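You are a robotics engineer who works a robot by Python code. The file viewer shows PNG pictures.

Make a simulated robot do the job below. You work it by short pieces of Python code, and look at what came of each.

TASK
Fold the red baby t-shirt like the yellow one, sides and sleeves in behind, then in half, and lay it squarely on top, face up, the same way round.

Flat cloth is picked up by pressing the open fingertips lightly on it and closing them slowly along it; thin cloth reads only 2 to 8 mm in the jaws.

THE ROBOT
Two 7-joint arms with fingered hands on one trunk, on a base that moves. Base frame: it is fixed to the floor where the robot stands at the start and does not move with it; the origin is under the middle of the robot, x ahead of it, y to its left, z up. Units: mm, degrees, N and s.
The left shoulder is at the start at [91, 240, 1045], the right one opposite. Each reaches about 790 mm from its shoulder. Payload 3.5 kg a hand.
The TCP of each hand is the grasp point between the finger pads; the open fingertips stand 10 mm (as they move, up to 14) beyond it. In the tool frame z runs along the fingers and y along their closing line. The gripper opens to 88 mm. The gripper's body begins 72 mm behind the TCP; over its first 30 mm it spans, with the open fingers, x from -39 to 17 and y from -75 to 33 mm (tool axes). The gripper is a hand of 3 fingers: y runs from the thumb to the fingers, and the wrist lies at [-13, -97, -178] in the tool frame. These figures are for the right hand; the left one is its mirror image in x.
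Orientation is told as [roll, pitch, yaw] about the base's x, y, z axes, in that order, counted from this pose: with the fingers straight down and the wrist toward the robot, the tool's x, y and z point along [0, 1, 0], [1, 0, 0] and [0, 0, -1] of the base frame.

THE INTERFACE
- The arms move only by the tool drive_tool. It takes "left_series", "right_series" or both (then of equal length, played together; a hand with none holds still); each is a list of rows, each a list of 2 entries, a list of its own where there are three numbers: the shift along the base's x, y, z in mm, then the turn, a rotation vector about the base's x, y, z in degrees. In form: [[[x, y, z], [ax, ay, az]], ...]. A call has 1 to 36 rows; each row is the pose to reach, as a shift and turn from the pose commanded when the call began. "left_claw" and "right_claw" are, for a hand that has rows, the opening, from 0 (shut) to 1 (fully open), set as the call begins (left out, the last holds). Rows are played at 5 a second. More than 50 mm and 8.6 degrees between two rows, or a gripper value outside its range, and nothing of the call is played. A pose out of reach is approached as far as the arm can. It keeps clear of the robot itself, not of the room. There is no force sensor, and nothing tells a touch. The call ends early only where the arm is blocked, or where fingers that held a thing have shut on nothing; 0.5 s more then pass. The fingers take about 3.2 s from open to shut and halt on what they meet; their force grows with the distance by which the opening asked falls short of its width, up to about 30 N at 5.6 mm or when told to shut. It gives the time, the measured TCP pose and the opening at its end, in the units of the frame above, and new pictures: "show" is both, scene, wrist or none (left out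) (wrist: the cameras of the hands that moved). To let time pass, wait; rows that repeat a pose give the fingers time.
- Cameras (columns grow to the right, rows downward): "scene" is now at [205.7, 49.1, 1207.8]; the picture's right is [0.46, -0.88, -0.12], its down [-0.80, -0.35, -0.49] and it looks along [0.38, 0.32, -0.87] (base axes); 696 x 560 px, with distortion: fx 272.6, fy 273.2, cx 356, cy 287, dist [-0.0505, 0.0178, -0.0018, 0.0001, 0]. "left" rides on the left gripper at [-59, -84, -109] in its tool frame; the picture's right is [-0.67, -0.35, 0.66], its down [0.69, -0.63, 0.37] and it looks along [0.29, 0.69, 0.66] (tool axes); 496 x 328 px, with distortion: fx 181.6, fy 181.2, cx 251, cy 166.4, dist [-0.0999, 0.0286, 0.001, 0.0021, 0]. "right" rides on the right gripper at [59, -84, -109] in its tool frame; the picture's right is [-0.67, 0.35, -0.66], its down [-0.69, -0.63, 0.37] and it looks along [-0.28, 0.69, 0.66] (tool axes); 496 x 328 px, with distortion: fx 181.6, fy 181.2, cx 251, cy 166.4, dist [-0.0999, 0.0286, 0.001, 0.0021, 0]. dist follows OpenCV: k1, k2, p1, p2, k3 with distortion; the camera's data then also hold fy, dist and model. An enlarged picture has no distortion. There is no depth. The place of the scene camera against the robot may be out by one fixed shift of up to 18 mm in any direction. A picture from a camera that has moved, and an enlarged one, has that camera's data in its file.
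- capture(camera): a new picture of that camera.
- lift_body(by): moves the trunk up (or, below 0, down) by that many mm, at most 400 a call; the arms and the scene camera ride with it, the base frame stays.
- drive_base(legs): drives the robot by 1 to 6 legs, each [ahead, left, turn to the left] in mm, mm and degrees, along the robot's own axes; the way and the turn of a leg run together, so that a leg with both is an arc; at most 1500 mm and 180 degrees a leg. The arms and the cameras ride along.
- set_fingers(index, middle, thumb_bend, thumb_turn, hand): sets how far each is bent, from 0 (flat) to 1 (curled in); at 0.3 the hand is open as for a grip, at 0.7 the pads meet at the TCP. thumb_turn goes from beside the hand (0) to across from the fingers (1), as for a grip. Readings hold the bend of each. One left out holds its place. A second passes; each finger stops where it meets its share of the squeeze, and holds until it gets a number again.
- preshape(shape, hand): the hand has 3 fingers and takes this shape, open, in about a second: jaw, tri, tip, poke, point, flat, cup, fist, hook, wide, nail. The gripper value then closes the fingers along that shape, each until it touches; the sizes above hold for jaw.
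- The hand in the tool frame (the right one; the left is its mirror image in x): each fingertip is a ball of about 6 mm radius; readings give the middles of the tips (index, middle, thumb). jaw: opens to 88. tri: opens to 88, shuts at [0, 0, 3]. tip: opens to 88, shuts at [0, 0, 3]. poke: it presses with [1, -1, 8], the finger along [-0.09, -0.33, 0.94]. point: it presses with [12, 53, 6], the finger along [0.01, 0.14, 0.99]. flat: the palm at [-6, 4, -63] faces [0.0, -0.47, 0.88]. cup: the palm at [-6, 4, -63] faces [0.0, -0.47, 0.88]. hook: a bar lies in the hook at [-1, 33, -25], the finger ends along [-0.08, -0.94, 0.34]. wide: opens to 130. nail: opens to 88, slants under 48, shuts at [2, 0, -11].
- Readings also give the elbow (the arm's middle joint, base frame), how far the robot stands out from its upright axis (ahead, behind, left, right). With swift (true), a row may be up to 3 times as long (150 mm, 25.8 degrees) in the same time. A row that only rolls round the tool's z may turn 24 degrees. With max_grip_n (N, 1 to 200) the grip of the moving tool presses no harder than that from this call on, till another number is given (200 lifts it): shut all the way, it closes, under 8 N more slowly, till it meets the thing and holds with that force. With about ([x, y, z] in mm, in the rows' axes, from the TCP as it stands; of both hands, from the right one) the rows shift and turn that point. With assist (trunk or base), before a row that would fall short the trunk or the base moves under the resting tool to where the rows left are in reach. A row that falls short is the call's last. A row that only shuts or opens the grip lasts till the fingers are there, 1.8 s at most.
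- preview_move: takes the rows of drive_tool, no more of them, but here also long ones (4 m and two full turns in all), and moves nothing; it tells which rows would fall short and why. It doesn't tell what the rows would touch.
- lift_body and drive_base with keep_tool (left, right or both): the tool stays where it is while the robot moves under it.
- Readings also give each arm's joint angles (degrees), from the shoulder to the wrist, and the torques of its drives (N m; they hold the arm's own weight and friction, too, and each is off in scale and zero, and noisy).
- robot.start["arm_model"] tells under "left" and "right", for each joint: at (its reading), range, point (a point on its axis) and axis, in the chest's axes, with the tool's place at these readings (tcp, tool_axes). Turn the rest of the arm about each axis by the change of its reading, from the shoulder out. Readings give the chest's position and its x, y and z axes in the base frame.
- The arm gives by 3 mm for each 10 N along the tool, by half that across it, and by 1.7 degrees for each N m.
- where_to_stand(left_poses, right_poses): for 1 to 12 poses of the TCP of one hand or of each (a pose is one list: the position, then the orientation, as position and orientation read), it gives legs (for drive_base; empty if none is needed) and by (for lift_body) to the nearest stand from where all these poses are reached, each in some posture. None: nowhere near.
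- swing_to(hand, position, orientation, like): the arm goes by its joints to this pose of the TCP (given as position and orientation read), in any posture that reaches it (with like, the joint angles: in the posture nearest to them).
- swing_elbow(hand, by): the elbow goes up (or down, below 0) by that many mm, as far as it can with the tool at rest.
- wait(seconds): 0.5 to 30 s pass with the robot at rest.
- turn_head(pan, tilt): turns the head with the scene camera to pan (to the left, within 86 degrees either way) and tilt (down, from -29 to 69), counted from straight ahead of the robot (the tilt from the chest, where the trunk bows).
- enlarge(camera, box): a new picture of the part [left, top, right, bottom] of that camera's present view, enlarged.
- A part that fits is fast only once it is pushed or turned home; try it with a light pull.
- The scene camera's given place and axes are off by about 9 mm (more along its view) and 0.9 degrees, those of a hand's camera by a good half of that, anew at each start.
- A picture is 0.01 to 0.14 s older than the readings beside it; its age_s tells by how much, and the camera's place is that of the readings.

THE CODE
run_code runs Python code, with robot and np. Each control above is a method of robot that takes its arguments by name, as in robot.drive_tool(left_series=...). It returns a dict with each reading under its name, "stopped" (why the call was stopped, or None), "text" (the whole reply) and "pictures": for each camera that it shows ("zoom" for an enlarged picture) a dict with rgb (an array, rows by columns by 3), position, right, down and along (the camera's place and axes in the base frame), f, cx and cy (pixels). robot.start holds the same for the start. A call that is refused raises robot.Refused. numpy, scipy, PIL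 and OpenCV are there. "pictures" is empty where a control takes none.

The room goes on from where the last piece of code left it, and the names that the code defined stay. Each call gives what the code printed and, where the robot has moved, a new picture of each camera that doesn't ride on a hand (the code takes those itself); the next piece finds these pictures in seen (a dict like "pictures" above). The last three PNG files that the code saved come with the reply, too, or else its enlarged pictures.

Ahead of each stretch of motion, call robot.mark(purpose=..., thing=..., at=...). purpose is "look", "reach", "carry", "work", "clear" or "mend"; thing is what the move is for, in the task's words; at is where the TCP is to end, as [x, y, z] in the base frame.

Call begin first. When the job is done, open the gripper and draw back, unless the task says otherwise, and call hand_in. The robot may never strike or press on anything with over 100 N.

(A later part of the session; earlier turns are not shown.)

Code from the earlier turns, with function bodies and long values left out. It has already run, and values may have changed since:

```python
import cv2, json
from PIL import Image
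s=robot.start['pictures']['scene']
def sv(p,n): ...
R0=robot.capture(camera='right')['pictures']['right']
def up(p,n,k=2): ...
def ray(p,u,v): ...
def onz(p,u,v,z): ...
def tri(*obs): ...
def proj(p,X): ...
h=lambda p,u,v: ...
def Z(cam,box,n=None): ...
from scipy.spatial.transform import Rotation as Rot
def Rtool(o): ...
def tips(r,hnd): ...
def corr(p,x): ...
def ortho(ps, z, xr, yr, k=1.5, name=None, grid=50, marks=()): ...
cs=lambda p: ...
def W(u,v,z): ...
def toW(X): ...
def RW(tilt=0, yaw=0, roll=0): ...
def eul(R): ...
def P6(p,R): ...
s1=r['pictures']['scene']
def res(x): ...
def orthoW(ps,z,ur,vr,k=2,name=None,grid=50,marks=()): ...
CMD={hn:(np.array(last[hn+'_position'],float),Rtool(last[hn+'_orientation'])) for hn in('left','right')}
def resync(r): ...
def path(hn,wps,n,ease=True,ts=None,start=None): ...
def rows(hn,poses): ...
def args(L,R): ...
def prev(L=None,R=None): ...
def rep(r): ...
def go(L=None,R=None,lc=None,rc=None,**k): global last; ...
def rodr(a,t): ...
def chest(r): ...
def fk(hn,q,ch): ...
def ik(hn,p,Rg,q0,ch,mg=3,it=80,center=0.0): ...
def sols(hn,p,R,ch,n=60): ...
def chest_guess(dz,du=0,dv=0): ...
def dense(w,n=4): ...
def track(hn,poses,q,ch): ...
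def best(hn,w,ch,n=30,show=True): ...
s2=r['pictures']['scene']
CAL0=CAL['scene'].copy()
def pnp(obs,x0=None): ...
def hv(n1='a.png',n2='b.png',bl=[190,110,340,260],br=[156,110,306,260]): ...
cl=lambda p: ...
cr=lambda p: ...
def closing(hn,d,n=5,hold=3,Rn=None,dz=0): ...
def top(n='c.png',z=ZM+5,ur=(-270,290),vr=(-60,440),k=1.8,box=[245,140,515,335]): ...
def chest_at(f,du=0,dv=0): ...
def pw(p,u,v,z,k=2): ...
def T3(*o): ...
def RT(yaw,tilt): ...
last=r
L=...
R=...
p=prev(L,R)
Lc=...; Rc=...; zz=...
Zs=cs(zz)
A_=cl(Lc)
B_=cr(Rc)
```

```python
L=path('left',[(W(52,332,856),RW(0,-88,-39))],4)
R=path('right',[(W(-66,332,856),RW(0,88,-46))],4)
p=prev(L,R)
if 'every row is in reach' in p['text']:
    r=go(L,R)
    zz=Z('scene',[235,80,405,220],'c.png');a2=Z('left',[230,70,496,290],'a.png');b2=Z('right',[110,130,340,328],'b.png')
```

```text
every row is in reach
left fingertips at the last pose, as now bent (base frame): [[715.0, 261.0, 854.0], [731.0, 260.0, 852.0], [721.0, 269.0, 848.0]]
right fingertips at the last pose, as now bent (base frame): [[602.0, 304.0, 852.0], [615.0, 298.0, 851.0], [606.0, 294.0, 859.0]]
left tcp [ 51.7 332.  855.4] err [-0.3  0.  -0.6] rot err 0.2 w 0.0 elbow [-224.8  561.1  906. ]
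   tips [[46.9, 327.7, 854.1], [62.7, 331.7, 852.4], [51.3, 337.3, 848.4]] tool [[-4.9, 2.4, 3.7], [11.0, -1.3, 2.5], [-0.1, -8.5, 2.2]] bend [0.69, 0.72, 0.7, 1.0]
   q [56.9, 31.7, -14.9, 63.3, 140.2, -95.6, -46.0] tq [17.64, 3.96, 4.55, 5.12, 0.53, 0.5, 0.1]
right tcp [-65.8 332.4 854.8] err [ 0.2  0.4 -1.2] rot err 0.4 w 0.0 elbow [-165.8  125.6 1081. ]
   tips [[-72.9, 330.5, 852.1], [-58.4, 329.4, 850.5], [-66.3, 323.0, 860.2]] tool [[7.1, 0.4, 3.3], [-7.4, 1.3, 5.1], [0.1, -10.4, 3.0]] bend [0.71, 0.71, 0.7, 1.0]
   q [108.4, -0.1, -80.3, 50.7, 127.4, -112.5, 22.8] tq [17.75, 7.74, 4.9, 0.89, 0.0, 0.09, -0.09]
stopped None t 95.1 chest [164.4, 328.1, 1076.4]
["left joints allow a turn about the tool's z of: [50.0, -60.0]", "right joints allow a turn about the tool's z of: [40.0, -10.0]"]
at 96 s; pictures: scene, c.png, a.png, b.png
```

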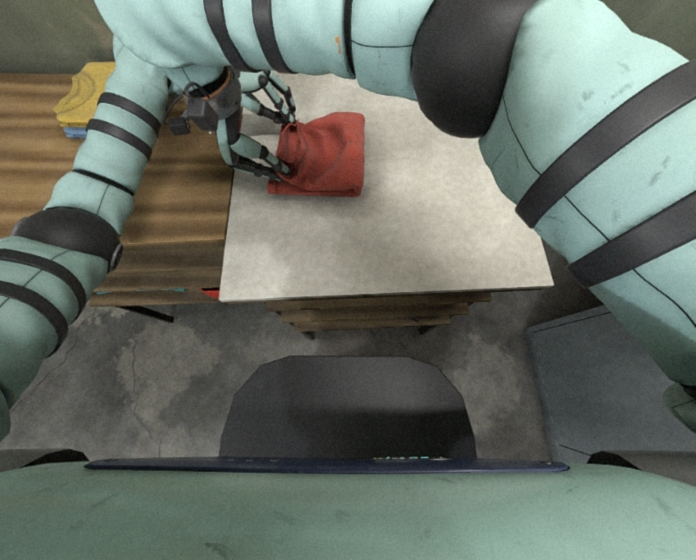

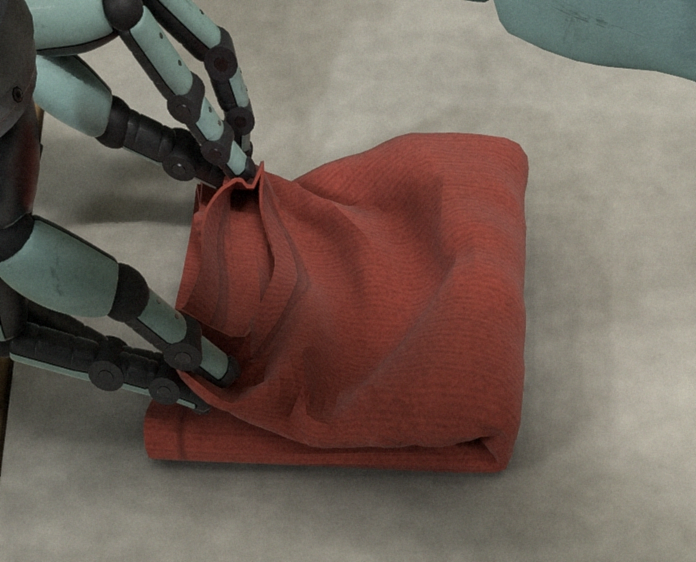

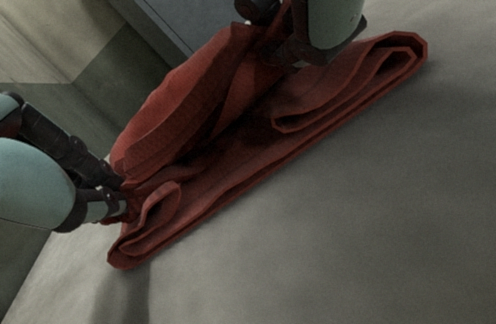

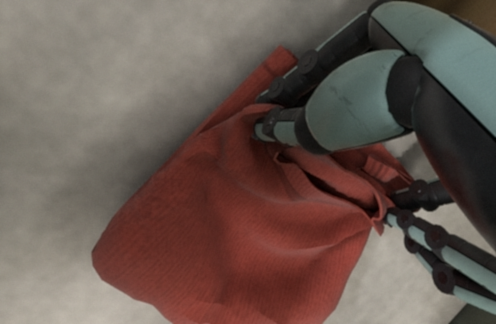

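```python
robot.mark(purpose='clear',thing='shoulders of the red t-shirt',at=[float(a) for a in W(-66,385,890)])
L=path('left',[(W(52,335,860),RW(0,-88,-35)),(W(52,345,859),RW(0,-88,-27)),(W(53,380,856),RW(0,-88,-17)),(W(53,400,890),RW(0,-88,-10))],17,ts=[.28,.46,.78,1],ease=False)
R=path('right',[(W(-66,336,860),RW(0,88,-41)),(W(-66,346,859),RW(0,88,-32)),(W(-66,380,857),RW(0,88,-19)),(W(-66,392,892),RW(0,88,-9))],17,ts=[.28,.46,.78,1],ease=False)
p=prev(L,R)
if 'every row is in reach' in p['text']:
    r=go(L,R,lc=.25,rc=.25)
    zz=Z('scene',[235,80,405,220],'c.png');Lc=robot.capture(camera='left')['pictures']['left'];up(Lc,'a.png');Rc=robot.capture(camera='right')['pictures']['right'];up(Rc,'b.png')
```

```text
every row is in reach
left fingertips at the last pose, as now bent (base frame): [[738.0, 326.0, 886.0], [755.0, 326.0, 886.0], [745.0, 336.0, 885.0]]
right fingertips at the last pose, as now bent (base frame): [[622.0, 362.0, 888.0], [636.0, 358.0, 886.0], [625.0, 350.0, 888.0]]
left tcp [ 52.9 400.4 888.8] err [-0.1  0.4 -1.2] rot err 0.2 w 23.7 elbow [-208.8  603.6  977. ]
   tips [[48.3, 383.4, 889.3], [62.1, 383.7, 888.5], [52.5, 417.6, 884.1]] tool [[-5.2, 16.7, 2.5], [8.6, 16.8, 3.2], [0.2, -17.7, 1.7]] bend [0.6, 0.6, 0.58, 1.0]
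   q [67.1, 45.2, -26.1, 70.5, 133.3, -104.6, -27.8] tq [18.97, 3.96, 6.33, 3.29, 0.54, 0.47, 0.07]
right tcp [-66.  392.5 890.3] err [ 0.   0.5 -1.7] rot err 0.3 w 24.2 elbow [-136.9   47.7 1056. ]
   tips [[-70.2, 408.5, 884.7], [-56.7, 408.5, 884.1], [-66.8, 374.7, 891.4]] tool [[4.8, 16.5, 3.0], [-8.7, 17.1, 3.5], [0.2, -17.8, 1.8]] bend [0.6, 0.6, 0.59, 1.0]
   q [98.2, 13.2, -64.5, 73.3, 108.1, -81.9, 15.1] tq [19.37, 5.18, 6.66, 1.57, 0.1, 0.21, -0.11]
stopped None t 99.8 chest [164.3, 327.7, 1076.4]
["left joints allow a turn about the tool's z of: [50.0, -80.0]", "right joints allow a turn about the tool's z of: [80.0, -40.0]"]
at 100 s; pictures: scene, c.png, a.png, b.png
```

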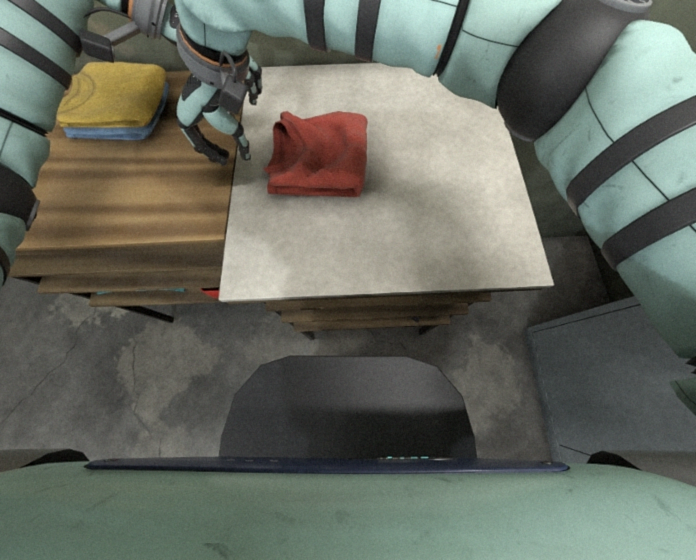

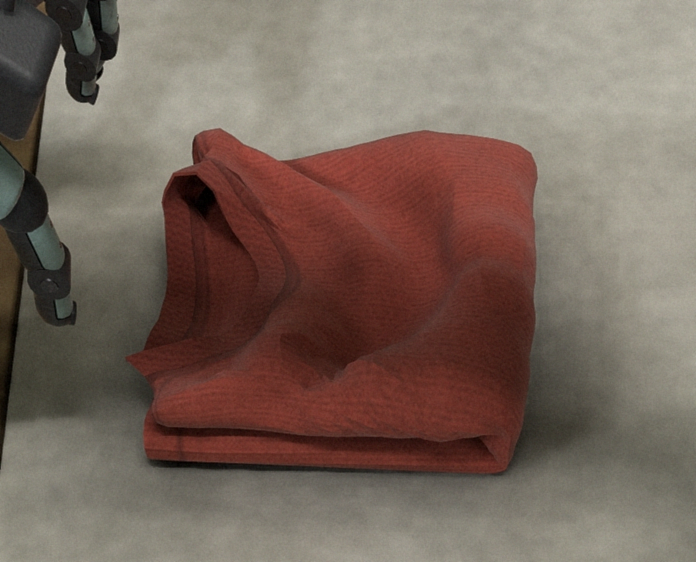

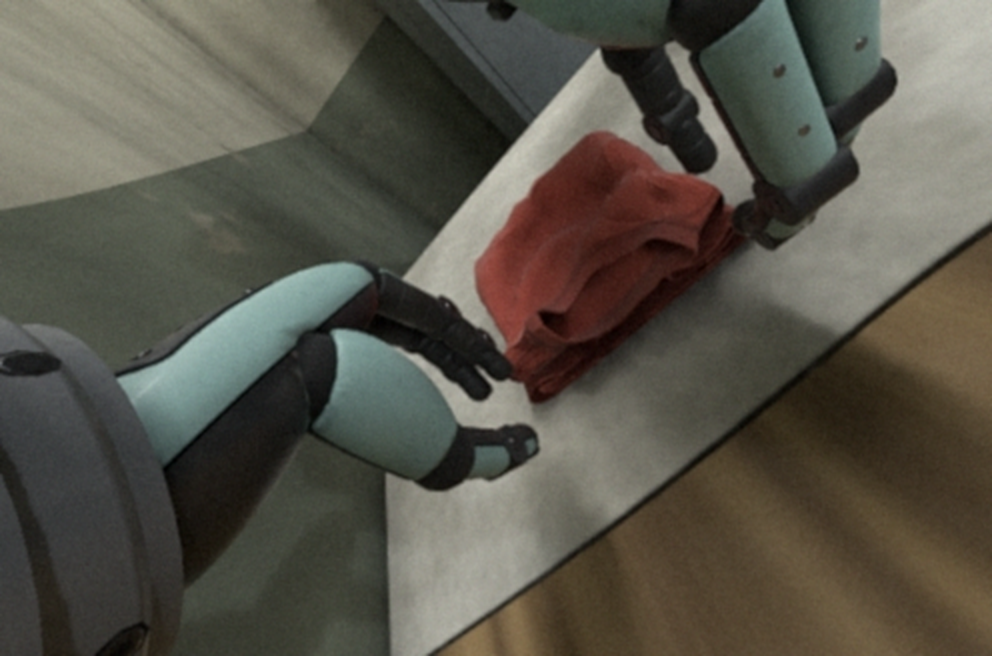

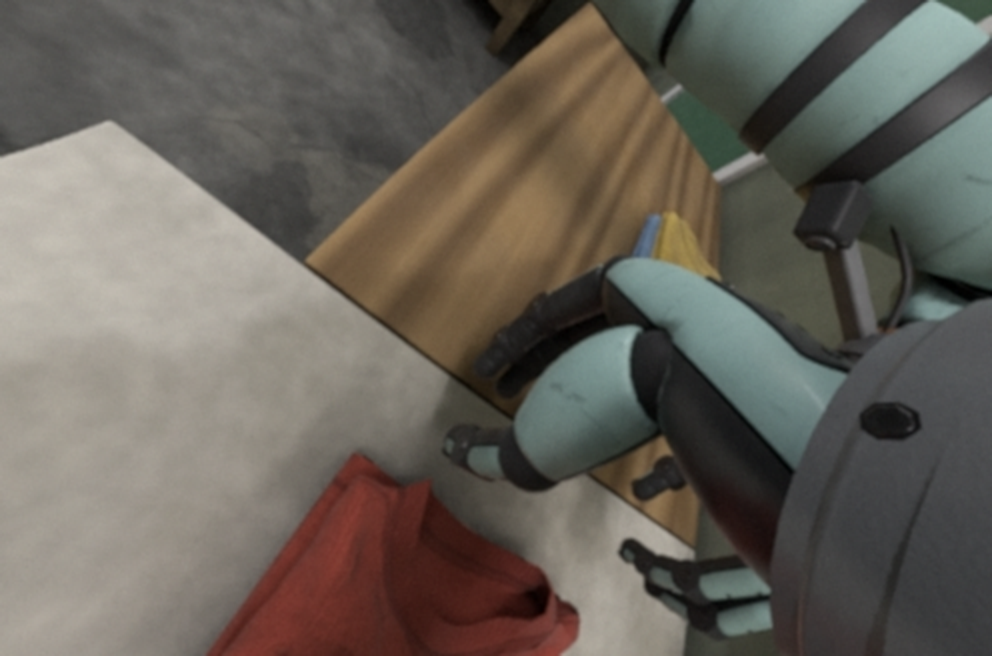

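```python
Zs=cs(zz);A_=cl(Lc);B_=cr(Rc)
print('collar near',T3((Zs,126,359),h(B_,430,481),h(A_,697,254)))
print('collar far',T3((Zs,174,173),h(B_,541,570),h(A_,540,314)))
print('far shoulder',T3((Zs,208,130),h(B_,577,618)))
print('hem near',T3((Zs,146,452),h(B_,355,454)))
a2=Z('left',[225,55,385,210],None);Image.fromarray(a2['rgb']).resize((992,648),Image.LANCZOS).save('a.png')
orthoW([Zs],845,(-130,150),(130,410),3,'b.png',grid=25)
zyy=Z('scene',[45,50,180,150],None)
orthoW([cs(zyy)],851,(-10,250),(540,820),3,'c.png',grid=25)
```

```text
collar near (array([-47.4, 366.5, 846.4]), [1.7, 1.9, 2.0])
collar far (array([ 23.8, 353.1, 869.5]), [3.6, 9.1, 5.7])
far shoulder (array([ 74.3, 348.2, 848.5]), [2.5, 2.5])
hem near (array([-83.6, 358.4, 834.7]), [0.4, 0.4])
at 100 s; pictures: a.png, b.png, c.png
```

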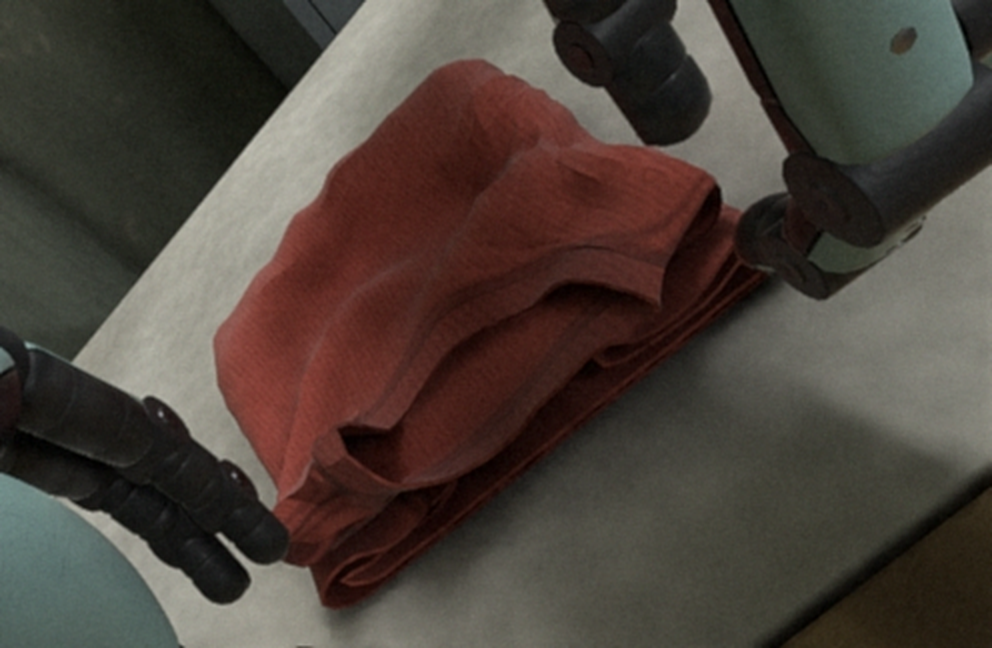

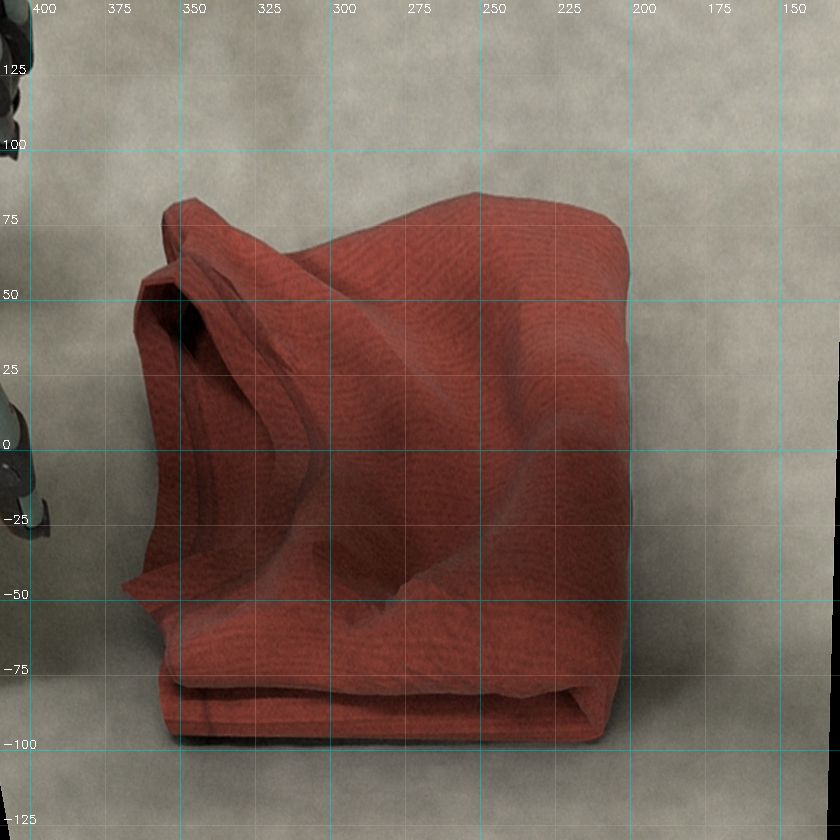

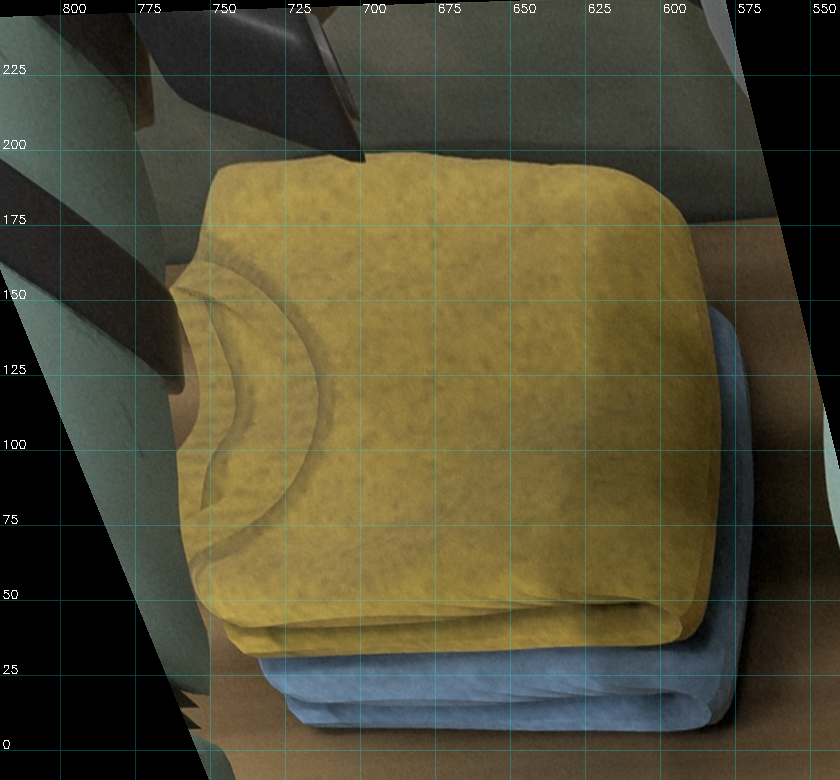

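```python
nrm=np.array([0.967,-0.254,0])
S0,S1,S2=corr(s,CAL0),corr(s1,CAL0),cs(s2)
X,e=tri((S0,532,47),(S1,592,75),(S2,452,47),h(cr(R0),640,160));print('wall spot',X,toW(X),X@nrm,e)
sc=robot.capture(camera='scene')['pictures']['scene'];S3=cs(sc)
zd=Z('scene',[60,270,480,380],'a.png')
im=np.vstack([cv2.resize(s['rgb'][190:420,220:520],None,fx=2.5,fy=2.5,interpolation=cv2.INTER_CUBIC)]);Image.fromarray(np.clip(im*1.8,0,255).astype(np.uint8)).save('b.png')
im=cv2.resize(s2['rgb'][280:400,20:480],None,fx=2.5,fy=2.5,interpolation=cv2.INTER_CUBIC);Image.fromarray(np.clip(im*1.8,0,255).astype(np.uint8)).save('c.png')
for nm,o in dict(mid=[(S0,349,330),(S1,378,386),(S2,315,368),(S3,312,338)],left=[(S0,280,249),(S1,267,310),(S2,187,352),(S3,172,320)],right=[(S0,436,403),(S2,417,366),(S3,423,333)]).items():
    X,e=tri(*o);print(nm,toW(X),X@nrm,e)
X,e=tri((S2,350,373),(S3,350,357));print('base front',toW(X),e)
print(last['stands out'],last['robot x, y, heading'],last['trunk travel left (down, up)'])
```

```text
wall spot [ 695.3   35.4 1058.6] [ 102.1  107.2 1058.6] 663.3634999999999 [52.8, 120.6, 78.6, 95.4]
mid [-204.2  407.   -10.2] 380.3667 [2.6, 3.9, 4.5, 2.3]
left [-147.5 1083.1  -34.7] 487.44809999999995 [1.2, 5.7, 2.4, 3.2]
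right [-174.7  -77.1   20. ] 373.641 [4.9, 6.7, 2.0]
base front [-330.1  218.8  719.2] [1.4, 1.4]
[670.0, 230.0, 460.0, 300.0] [116.5, 340.3, -17.2] [-159.0, 296.0]
at 100 s; pictures: a.png, b.png, c.png
```

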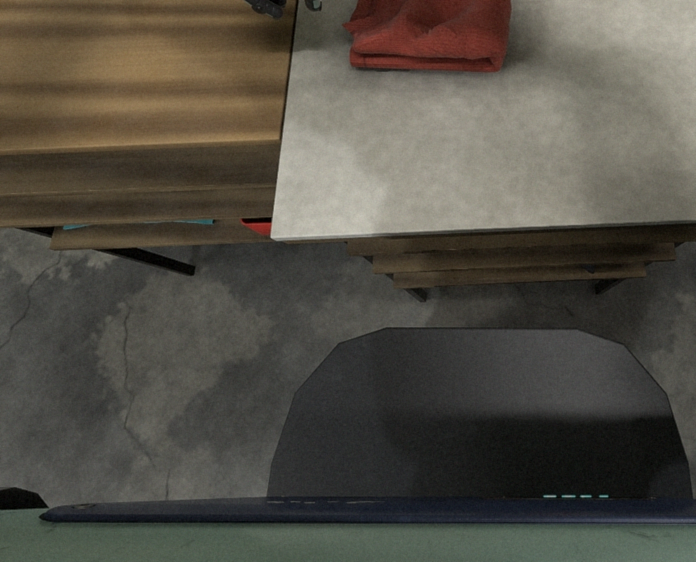

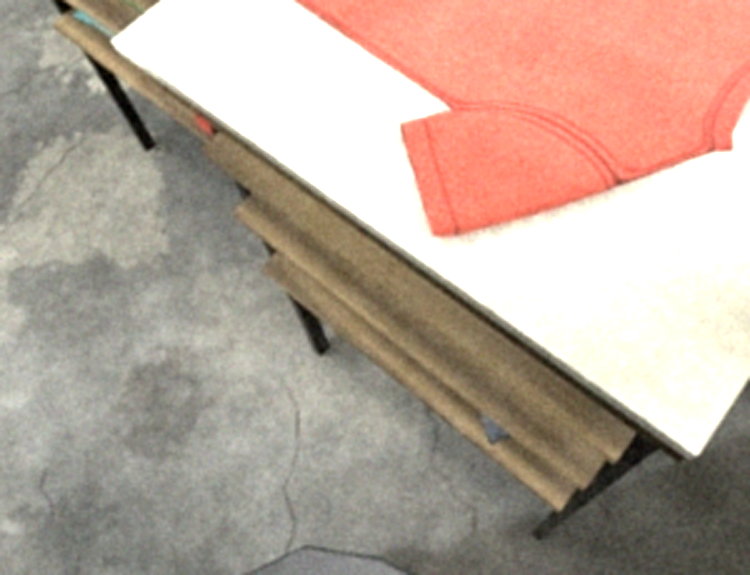

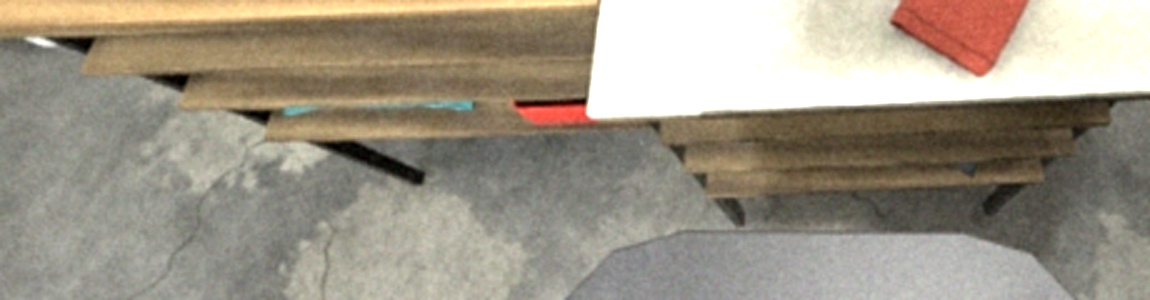

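```python
ch=chest(last);base0=np.array([116.5,340.3,0]);hd0=-17.2
def chest_base(u,v,hd,c=ch):
    Rz=Rot.from_euler('z',hd-hd0,degrees=True).as_matrix();return W(u,v,0)+Rz@(c[0]-base0),Rz@c[1]
RR=lambda roll,tilt=5,yaw=76:RW(tilt,yaw,roll)
RL=lambda roll,tilt=16,yaw=-88:RW(tilt,yaw,roll)
g={'left':[CMD['left'],(W(45,230,900),RL(20)),(W(44,218,842),RL(22)),(W(44,230,837),RL(22)),(W(44,310,950),RL(28)),(W(44,330,1030),RL(30))],
   'right':[CMD['right'],(W(-55,230,900),RR(28)),(W(-55,216,848),RR(33)),(W(-52,232,840),RR(33)),(W(-52,310,950),RR(39)),(W(-52,330,1030),RR(41))]}
qe={}
for hn in g:
    Q,E,El=track(hn,dense(g[hn]),last[hn+'_joint angles'],ch);print(hn,E.max().round(1),len(Q));print(np.c_[Q[::4].round(),El[::4].round()]);qe[hn]=Q[-1]
pl={'left':[(W(166,700,1030),RL(30)),(W(166,700,975),RL(30)),(W(166,645,925),RL(28)),(W(166,621,872),RL(24)),(W(160,580,880),RL(10))],
    'right':[(W(70,700,1030),RR(41)),(W(70,700,975),RR(41)),(W(70,645,925),RR(39)),(W(70,621,872),RR(35)),(W(70,580,880),RR(20))]}
for u,v,hd in((-545,520,-17),(-530,560,-17),(-520,600,-17),(-520,600,-24),(-520,600,-30),(-500,640,-24),(-530,560,-24),(-545,560,-24)):
    c2=chest_base(u,v,hd);out=[]
    for hn in pl:
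        Q,E,El=track(hn,dense(pl[hn],2),qe[hn],c2);out.append((hn,float(E.max().round(1)),Q[:,3].min().round(),El[:,2].min().round()))
    print(u,v,hd,round(W(u,v,0)@nrm),out)
print(base0@nrm)
for hn in pl:
    for p,R in pl[hn]:
        sx=1 if hn=='right' else -1
        print(hn,'wrist',toW(p+R@[-13*sx,-97,-178]),'cam',toW(p+R@[59*sx,-84,-109]))
```

```text
left 0.0 21
[[  67.   44.  -25.   69.  133. -106.  -28. -205.  600.  974.]
 [  86.   28.  -49.   81.  101. -102.   -3. -151.  491. 1021.]
 [  83.   25.  -55.   78.   94.  -95.   -6. -155.  479.  999.]
 [  83.   28.  -56.   79.   94.  -93.   -7. -156.  492. 1000.]
 [  94.   42.  -57.   86.  114. -106.   -3. -157.  543. 1084.]
 [ 106.   46.  -61.   81.  127. -112.   -4. -164.  545. 1146.]]
right 0.0 21
[[  98.   13.  -64.   72.  108.  -82.   15. -136.   49. 1052.]
 [  59.   48.  -43.  114.   92.  -47.    2. -211. -187.  947.]
 [  48.   46.  -41.  110.   98.  -41.  -16. -246. -193.  904.]
 [  49.   43.  -42.  108.   95.  -41.  -16. -242. -178.  895.]
 [  63.   35.  -41.  109.   84.  -43.    8. -187. -123.  927.]
 [  73.   34.  -39.  109.   85.  -47.   19. -159. -103.  970.]]
-545 520 -17 49 [('left', 0.3, np.float64(14.0), np.float64(1041.0)), ('right', 0.0, np.float64(66.0), np.float64(911.0))]
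-530 560 -17 67 [('left', 0.3, np.float64(31.0), np.float64(1038.0)), ('right', 0.0, np.float64(77.0), np.float64(901.0))]
-520 600 -17 80 [('left', 0.2, np.float64(32.0), np.float64(1042.0)), ('right', 0.0, np.float64(85.0), np.float64(896.0))]
-520 600 -24 80 [('left', 0.0, np.float64(53.0), np.float64(1029.0)), ('right', 0.0, np.float64(74.0), np.float64(902.0))]
-520 600 -30 80 [('left', 0.0, np.float64(65.0), np.float64(1029.0)), ('right', 0.0, np.float64(64.0), np.float64(913.0))]
-500 640 -24 103 [('left', 0.0, np.float64(56.0), np.float64(1031.0)), ('right', 0.0, np.float64(83.0), np.float64(893.0))]
-530 560 -24 67 [('left', 0.0, np.float64(52.0), np.float64(1027.0)), ('right', 0.0, np.float64(65.0), np.float64(911.0))]
-545 560 -24 52 [('left', 0.0, np.float64(44.0), np.float64(1030.0)), ('right', 0.1, np.float64(59.0), np.float64(917.0))]
26.2193
left wrist [ 126.2  697.5 1229.2] cam [  76.5  727.1 1146.9]
left wrist [ 126.2  697.5 1174.2] cam [  76.5  727.1 1091.9]
left wrist [ 126.2  649.4 1124.1] cam [  76.5  676.1 1040.9]
left wrist [ 126.2  639.3 1070.3] cam [ 76.5 660.1 985.4]
left wrist [ 120.2  645.7 1068. ] cam [ 70.5 645.4 980.6]
right wrist [  43.7  510.9 1099.3] cam [ -16.8  582.5 1062.7]
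right wrist [  43.7  510.9 1044.3] cam [ -16.8  582.5 1007.7]
right wrist [  43.7  458.4 1000.9] cam [-16.8 528.7 961.8]
right wrist [ 43.7 440.2 960.7] cam [-16.8 507.5 916.8]
right wrist [  43.7  428.3 1012.5] cam [-16.8 482.  952.7]
at 100 s; pictures: none, as the robot has not moved
```

```python
robot.mark(purpose='reach',thing='fold edge of the folded red t-shirt',at=[float(a) for a in W(-56,214,848)])
L=path('left',[(W(49,305,915),RL(7,8)),(W(44,212,884),RL(22))],14,ts=[.5,1])
R=path('right',[(W(-61,300,917),RR(13,3,82)),(W(-56,208,890),RR(33))],14,ts=[.5,1])
p=prev(L,R)
if 'every row is in reach' in p['text']:
    r=go(L,R,lc=.55,rc=.58)
    zz=Z('scene',[235,70,425,220],'c.png');a,b=hv(bl=[160,60,440,300],br=[96,60,376,300])
```

```text
every row is in reach
left fingertips at the last pose, as now bent (base frame): [[667.0, 141.0, 873.0], [679.0, 136.0, 877.0], [680.0, 170.0, 888.0]]
right fingertips at the last pose, as now bent (base frame): [[584.0, 198.0, 896.0], [595.0, 191.0, 895.0], [570.0, 171.0, 877.0]]
left tcp [ 43.5 212.3 882.7] err [-0.5  0.3 -1.3] rot err 0.3 w 47.1 elbow [-150.6  474.5 1017. ]
   tips [[40.6, 185.4, 867.9], [53.6, 184.4, 871.0], [42.8, 241.7, 892.5]] tool [[-5.0, 30.4, 2.8], [8.4, 30.6, 3.2], [0.0, -30.9, 1.5]] bend [0.48, 0.48, 0.5, 1.0]
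   q [86.4, 25.3, -51.4, 78.8, 98.1, -101.6, -1.8] tq [19.93, 2.2, 7.28, 2.17, 0.0, 0.19, 0.09]
right tcp [-56.5 208.9 888.6] err [-0.5  0.9 -1.4] rot err 0.2 w 49.4 elbow [-239.1 -205.3  928. ]
   tips [[-52.9, 236.5, 903.5], [-39.1, 233.6, 901.9], [-64.4, 184.4, 869.4]] tool [[4.4, 31.1, 2.8], [-9.8, 31.3, 3.7], [0.3, -32.0, 2.1]] bend [0.47, 0.47, 0.49, 1.0]
   q [51.5, 49.8, -38.7, 114.9, 97.9, -42.9, -8.2] tq [14.39, 8.37, 6.52, 2.35, 0.25, 0.44, -0.08]
stopped None t 103.8 chest [163.5, 325.9, 1076.4]
["left joints allow a turn about the tool's z of: [60.0, -90.0]", "right joints allow a turn about the tool's z of: [110.0, -120.0]"]
at 104 s; pictures: scene, c.png, a.png, b.png
```

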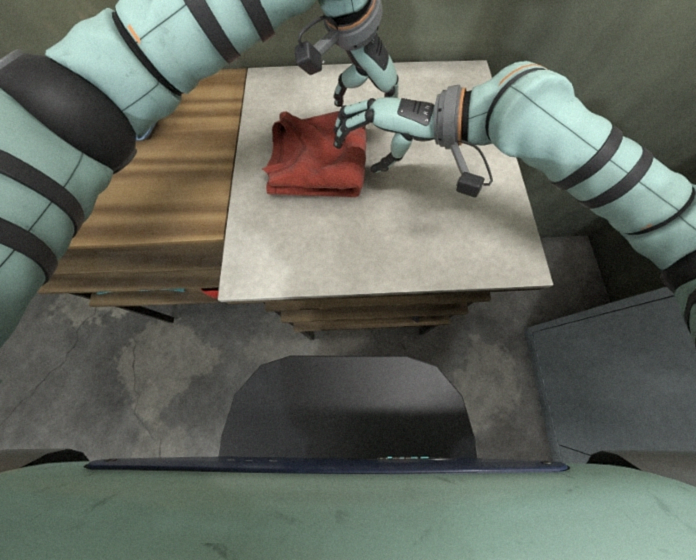

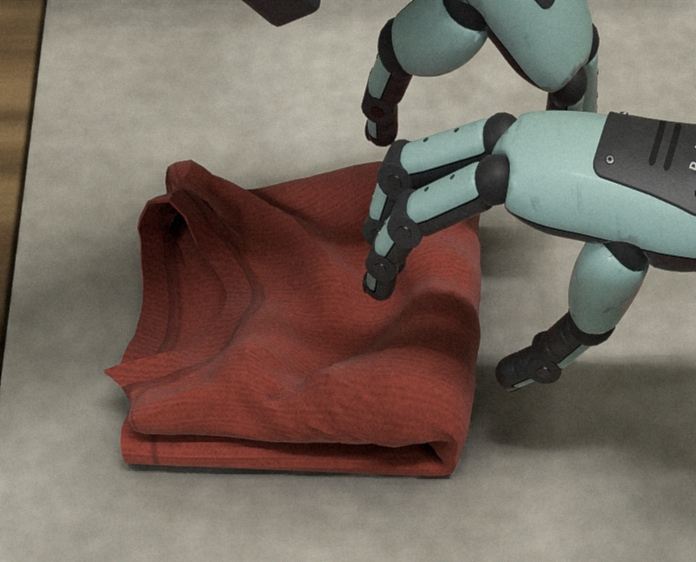

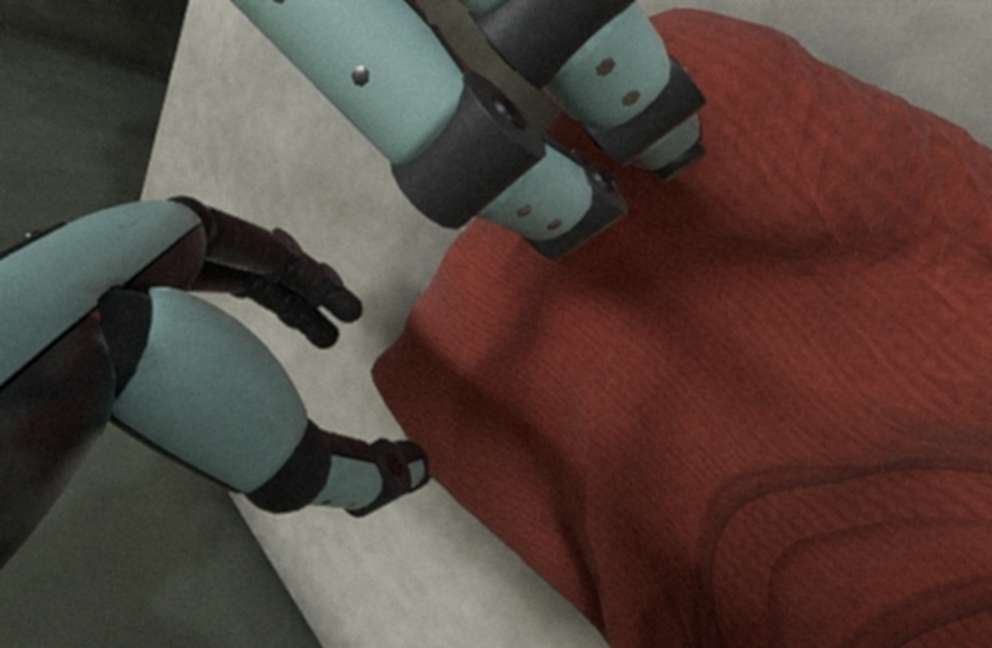

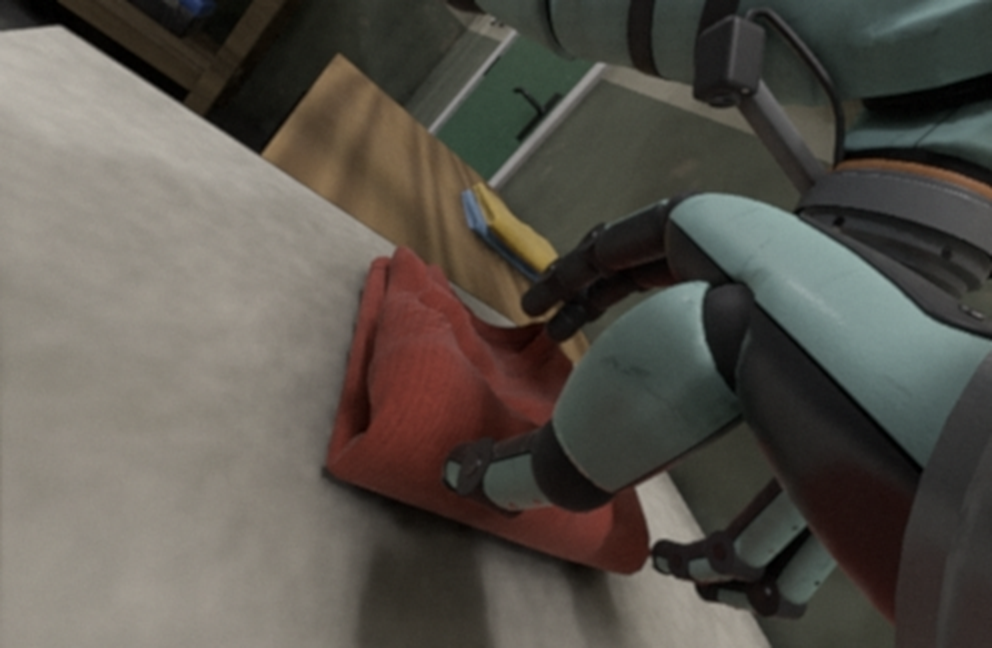

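```python
Zs=cs(zz);A_=cl(a);B_=cr(b)
print('near fold corner',T3((Zs,455,472),h(B_,327,467)))
print('inner notch',T3((Zs,437,443),h(B_,352,437)))
print('far fold corner',T3(h(A_,372,372),h(B_,645,555)))
for z in(822,828,835):print(z,[pw(B_,*q,z) for q in((327,470),(420,510),(520,545),(620,573))])
for z in(835,845,855):print(z,[pw(A_,*q,z) for q in((372,372),(410,320),(450,245),(560,115),(680,8),(500,540))],[toW(onz(Zs,*q,z)).round() for q in((481,260),(478,330),(470,410))])
b2=Z('right',[150,140,310,290],None);Image.fromarray(b2['rgb']).resize((992,648),Image.LANCZOS).save('a.png')
```

```text
near fold corner (array([-82.5, 208.7, 828. ]), [0.2, 0.2])
inner notch (array([-77.7, 216.6, 837.4]), [3.0, 3.0])
far fold corner (array([ 64.3, 201.6, 851. ]), [1.4, 1.4])
822 [array([-79.7, 213. , 822. ]), array([-41.7, 210.4, 822. ]), array([ 11.2, 210.5, 822. ]), array([ 87.1, 214.9, 822. ])]
828 [array([-82.6, 207.4, 828. ]), array([-46.5, 204.9, 828. ]), array([  3.7, 205. , 828. ]), array([ 75.9, 209.1, 828. ])]
835 [array([-86. , 200.8, 835. ]), array([-52.2, 198.4, 835. ]), array([ -5. , 198.6, 835. ]), array([ 62.8, 202.5, 835. ])]
835 [array([ 78.4, 194.4, 835. ]), array([ 44.9, 193.9, 835. ]), array([  8.8, 188.5, 835. ]), array([-48.7, 192.7, 835. ]), array([-86.1, 202.1, 835. ]), array([ 81.8, 277.3, 835. ])] [array([ 35., 200., 835.]), array([ -8., 200., 835.]), array([-54., 203., 835.])]
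845 [array([ 70.5, 198.2, 845. ]), array([ 39.2, 197.8, 845. ]), array([  5.3, 192.7, 845. ]), array([-48.5, 196.6, 845. ]), array([-83.5, 205.5, 845. ]), array([ 73.7, 275.9, 845. ])] [array([ 24., 200., 845.]), array([-17., 200., 845.]), array([-62., 203., 845.])]
855 [array([ 62.6, 202.1, 855. ]), array([ 33.4, 201.7, 855. ]), array([  1.8, 196.9, 855. ]), array([-48.4, 200.6, 855. ]), array([-81. , 208.8, 855. ]), array([ 65.6, 274.4, 855. ])] [array([ 14., 200., 855.]), array([-27., 200., 855.]), array([-70., 203., 855.])]
at 104 s; pictures: a.png
```

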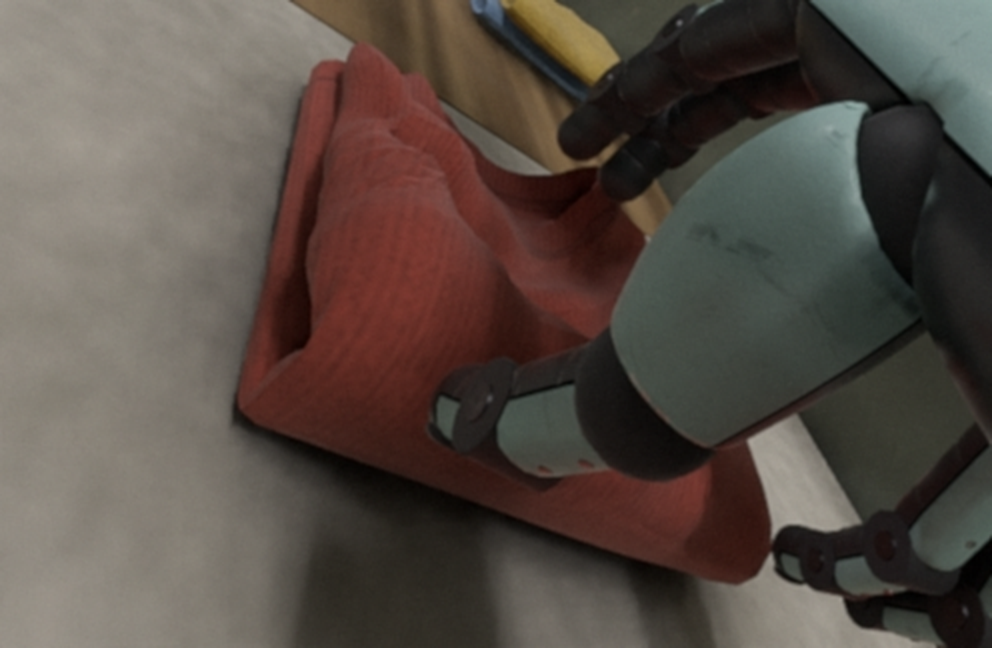

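```python
L=path('left',[(W(44,213,856),RL(22)),(W(44,219,843),RL(22))],7,ts=[.6,1])
R=path('right',[(W(-55,211,861),RR(33)),(W(-54,218,848.5),RR(33))],7,ts=[.6,1])
r=go(L,R)
zz=Z('scene',[290,90,420,210],'d.png')
if r['stopped'] is None and toW(r['right_elbow'])[2]>845:
    robot.mark(purpose='work',thing='grip the fold of the red t-shirt',at=[float(a) for a in W(-51,233,842)])
    L=path('left',[(W(44,230,839),RL(22))],10,ease=False);L+=[L[-1]]*2
    R=path('right',[(W(-51,233,842),RR(33))],10,ease=False);R+=[R[-1]]*2
    r=go(L,R,lc=0,rc=0,max_grip_n=15)
zz=Z('scene',[235,70,425,220],'c.png');a,b=hv(bl=[160,60,440,300],br=[126,110,346,280])
```

```text
left tcp [ 43.7 219.2 842.9] err [-0.3  0.2 -0.1] rot err 0.4 w 47.1 elbow [-157.9  480.5  993. ]
   tips [[40.8, 192.2, 828.1], [53.8, 191.2, 831.3], [43.0, 248.5, 852.7]] tool [[-5.0, 30.4, 2.8], [8.4, 30.6, 3.2], [0.0, -30.9, 1.5]] bend [0.48, 0.48, 0.5, 1.0]
   q [81.8, 25.0, -52.3, 79.0, 93.1, -97.5, -4.9] tq [18.23, 2.07, 6.71, 2.22, -0.07, 0.14, 0.04]
right tcp [-54.9 219.  847.4] err [-0.9  1.  -1.1] rot err 0.2 w 49.4 elbow [-246.8 -192.1  904. ]
   tips [[-51.3, 246.5, 862.3], [-37.5, 243.6, 860.7], [-62.8, 194.5, 828.2]] tool [[4.4, 31.1, 2.8], [-9.8, 31.3, 3.7], [0.3, -32.0, 2.1]] bend [0.47, 0.47, 0.49, 1.0]
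   q [48.4, 45.7, -40.8, 110.9, 96.0, -40.9, -14.4] tq [13.84, 6.55, 5.42, 2.94, 0.11, 0.44, -0.06]
stopped None t 105.6 chest [163.2, 325.9, 1076.4]
["left joints allow a turn about the tool's z of: [60.0, -90.0]", "right joints allow a turn about the tool's z of: [120.0, -120.0]"]
left tcp [ 43.6 229.7 837.9] err [-0.4 -0.3 -1.1] rot err 0.4 w 0.0 elbow [-159.9  489.3  989. ]
   tips [[39.8, 228.7, 833.2], [55.1, 229.8, 837.3], [44.3, 243.3, 839.9]] tool [[-4.8, 2.5, 2.8], [10.9, 0.5, 3.7], [0.3, -13.4, 3.3]] bend [0.7, 0.71, 0.66, 1.0]
   q [80.6, 26.4, -52.1, 80.2, 93.0, -97.2, -5.6] tq [19.13, 2.28, 7.23, 2.81, -0.23, 0.08, 0.08]
right tcp [-51.4 233.8 841.4] err [-0.4  0.8 -0.6] rot err 0.3 w 0.0 elbow [-240.6 -179.4  899. ]
   tips [[-55.9, 240.2, 840.3], [-43.5, 237.4, 838.4], [-53.2, 225.7, 831.5]] tool [[5.9, 3.4, 4.0], [-6.9, 3.2, 5.1], [-0.9, -12.3, 3.7]] bend [0.7, 0.7, 0.68, 1.0]
   q [49.5, 43.1, -42.2, 108.9, 93.5, -40.5, -13.6] tq [13.05, 5.84, 4.85, 3.2, 0.18, 0.23, -0.01]
stopped None t 108.4 chest [163.2, 325.9, 1076.4]
["left joints allow a turn about the tool's z of: [60.0, -90.0]", "right joints allow a turn about the tool's z of: [110.0, -110.0]"]
at 109 s; pictures: scene, c.png, a.png, b.png
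```

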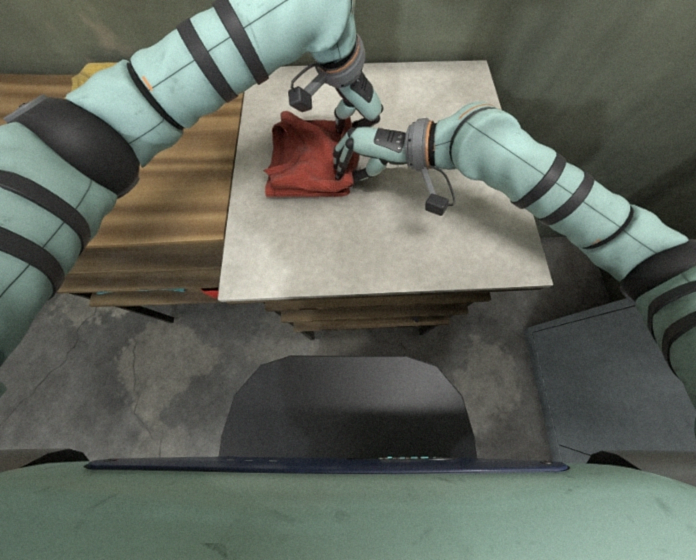

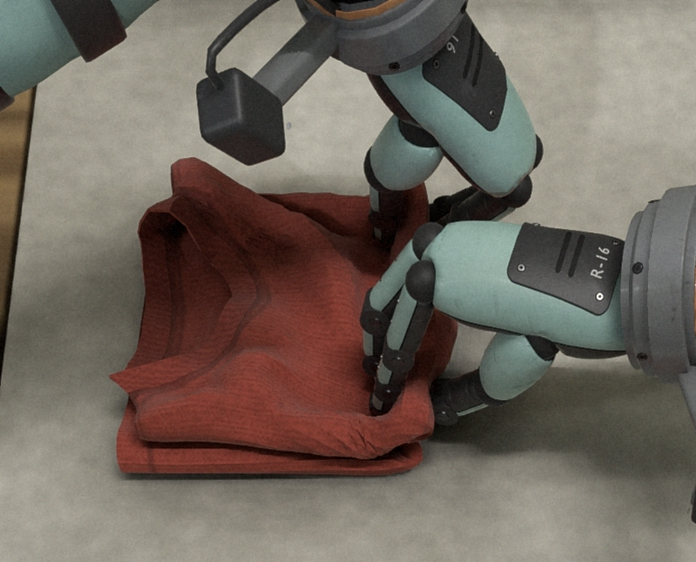

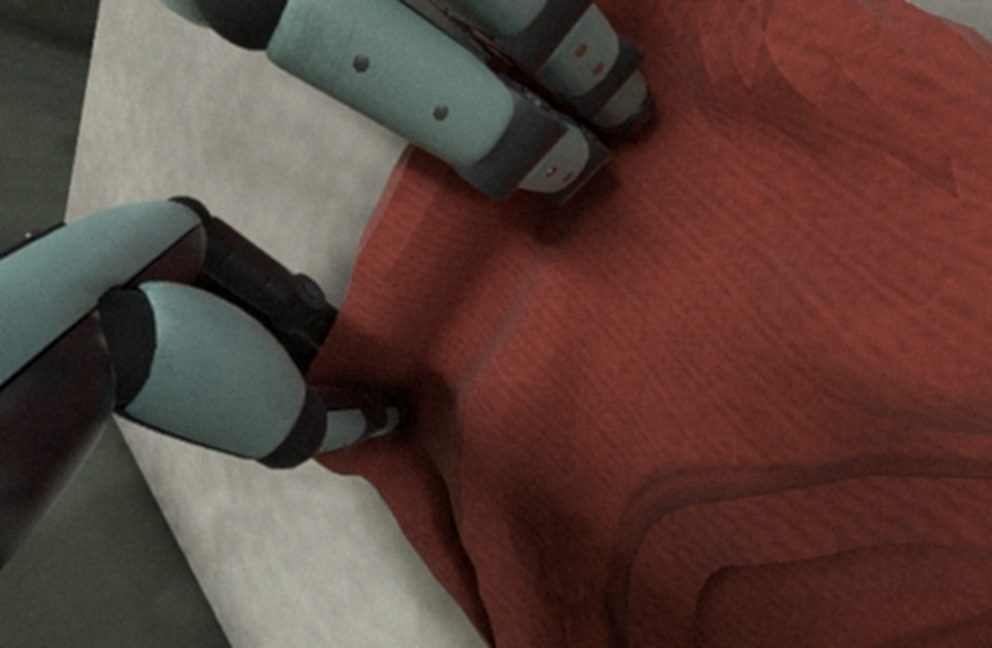

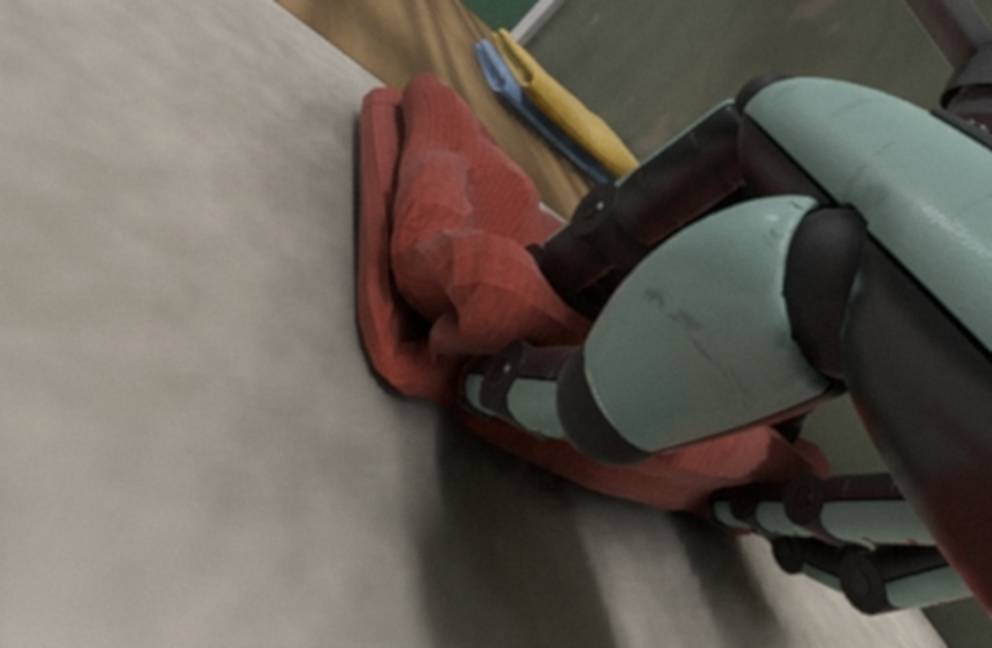

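```python
robot.mark(purpose='carry',thing='folded red t-shirt onto the yellow one',at=[float(a) for a in W(70,621,872)])
L=path('left',[(W(44,243,890),RL(32)),(W(44,275,945),RL(42)),(W(46,300,1010),RL(47))],16,ts=[.3,.62,1])
R=path('right',[(W(-51,246,893),RR(43)),(W(-51,278,948),RR(53)),(W(-49,303,1013),RR(58))],16,ts=[.3,.62,1])
p=prev(L,R)
if 'every row is in reach' in p['text']:
    r=go(L,R)
    zz=Z('scene',[170,20,420,230],'c.png');Lc=robot.capture(camera='left')['pictures']['left'];up(Lc,'a.png');Rc=robot.capture(camera='right')['pictures']['right'];up(Rc,'b.png')
```

```text
every row is in reach
left fingertips at the last pose, as now bent (base frame): [[701.0, 239.0, 1004.0], [716.0, 232.0, 1008.0], [709.0, 246.0, 1016.0]]
right fingertips at the last pose, as now bent (base frame): [[614.0, 277.0, 1013.0], [626.0, 272.0, 1011.0], [613.0, 268.0, 1000.0]]
left tcp [  46.1  300.3 1009.4] err [ 0.1  0.3 -0.6] rot err 0.2 w 0.0 elbow [-147.5  477.7 1137. ]
   tips [[41.5, 301.9, 1004.4], [57.6, 300.5, 1008.9], [46.9, 311.7, 1017.0]] tool [[-5.7, 2.4, 3.2], [10.9, 0.5, 3.7], [0.3, -13.4, 3.3]] bend [0.7, 0.71, 0.67, 1.0]
   q [107.8, 33.0, -63.7, 74.3, 125.4, -130.5, 7.9] tq [20.65, 2.84, 7.33, -0.11, -0.37, -0.3, 0.08]
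right tcp [ -49.1  303.6 1012. ] err [-0.1  0.6 -1. ] rot err 0.3 w 0.0 elbow [-203.5 -127.5  907. ]
   tips [[-55.3, 309.8, 1014.0], [-40.4, 308.5, 1012.0], [-50.9, 300.5, 999.7]] tool [[7.5, 3.2, 3.6], [-7.5, 4.5, 4.8], [-0.9, -12.3, 3.7]] bend [0.7, 0.7, 0.67, 1.0]
   q [57.8, 33.9, -34.8, 110.8, 92.6, -28.9, -5.7] tq [15.96, 3.73, 5.31, 3.02, 0.14, 0.51, 0.01]
stopped None t 112.3 chest [163.7, 326.0, 1076.4]
["left joints allow a turn about the tool's z of: [40.0, -90.0]", "right joints allow a turn about the tool's z of: [0.0, 0.0]"]
at 113 s; pictures: scene, c.png, a.png, b.png
```

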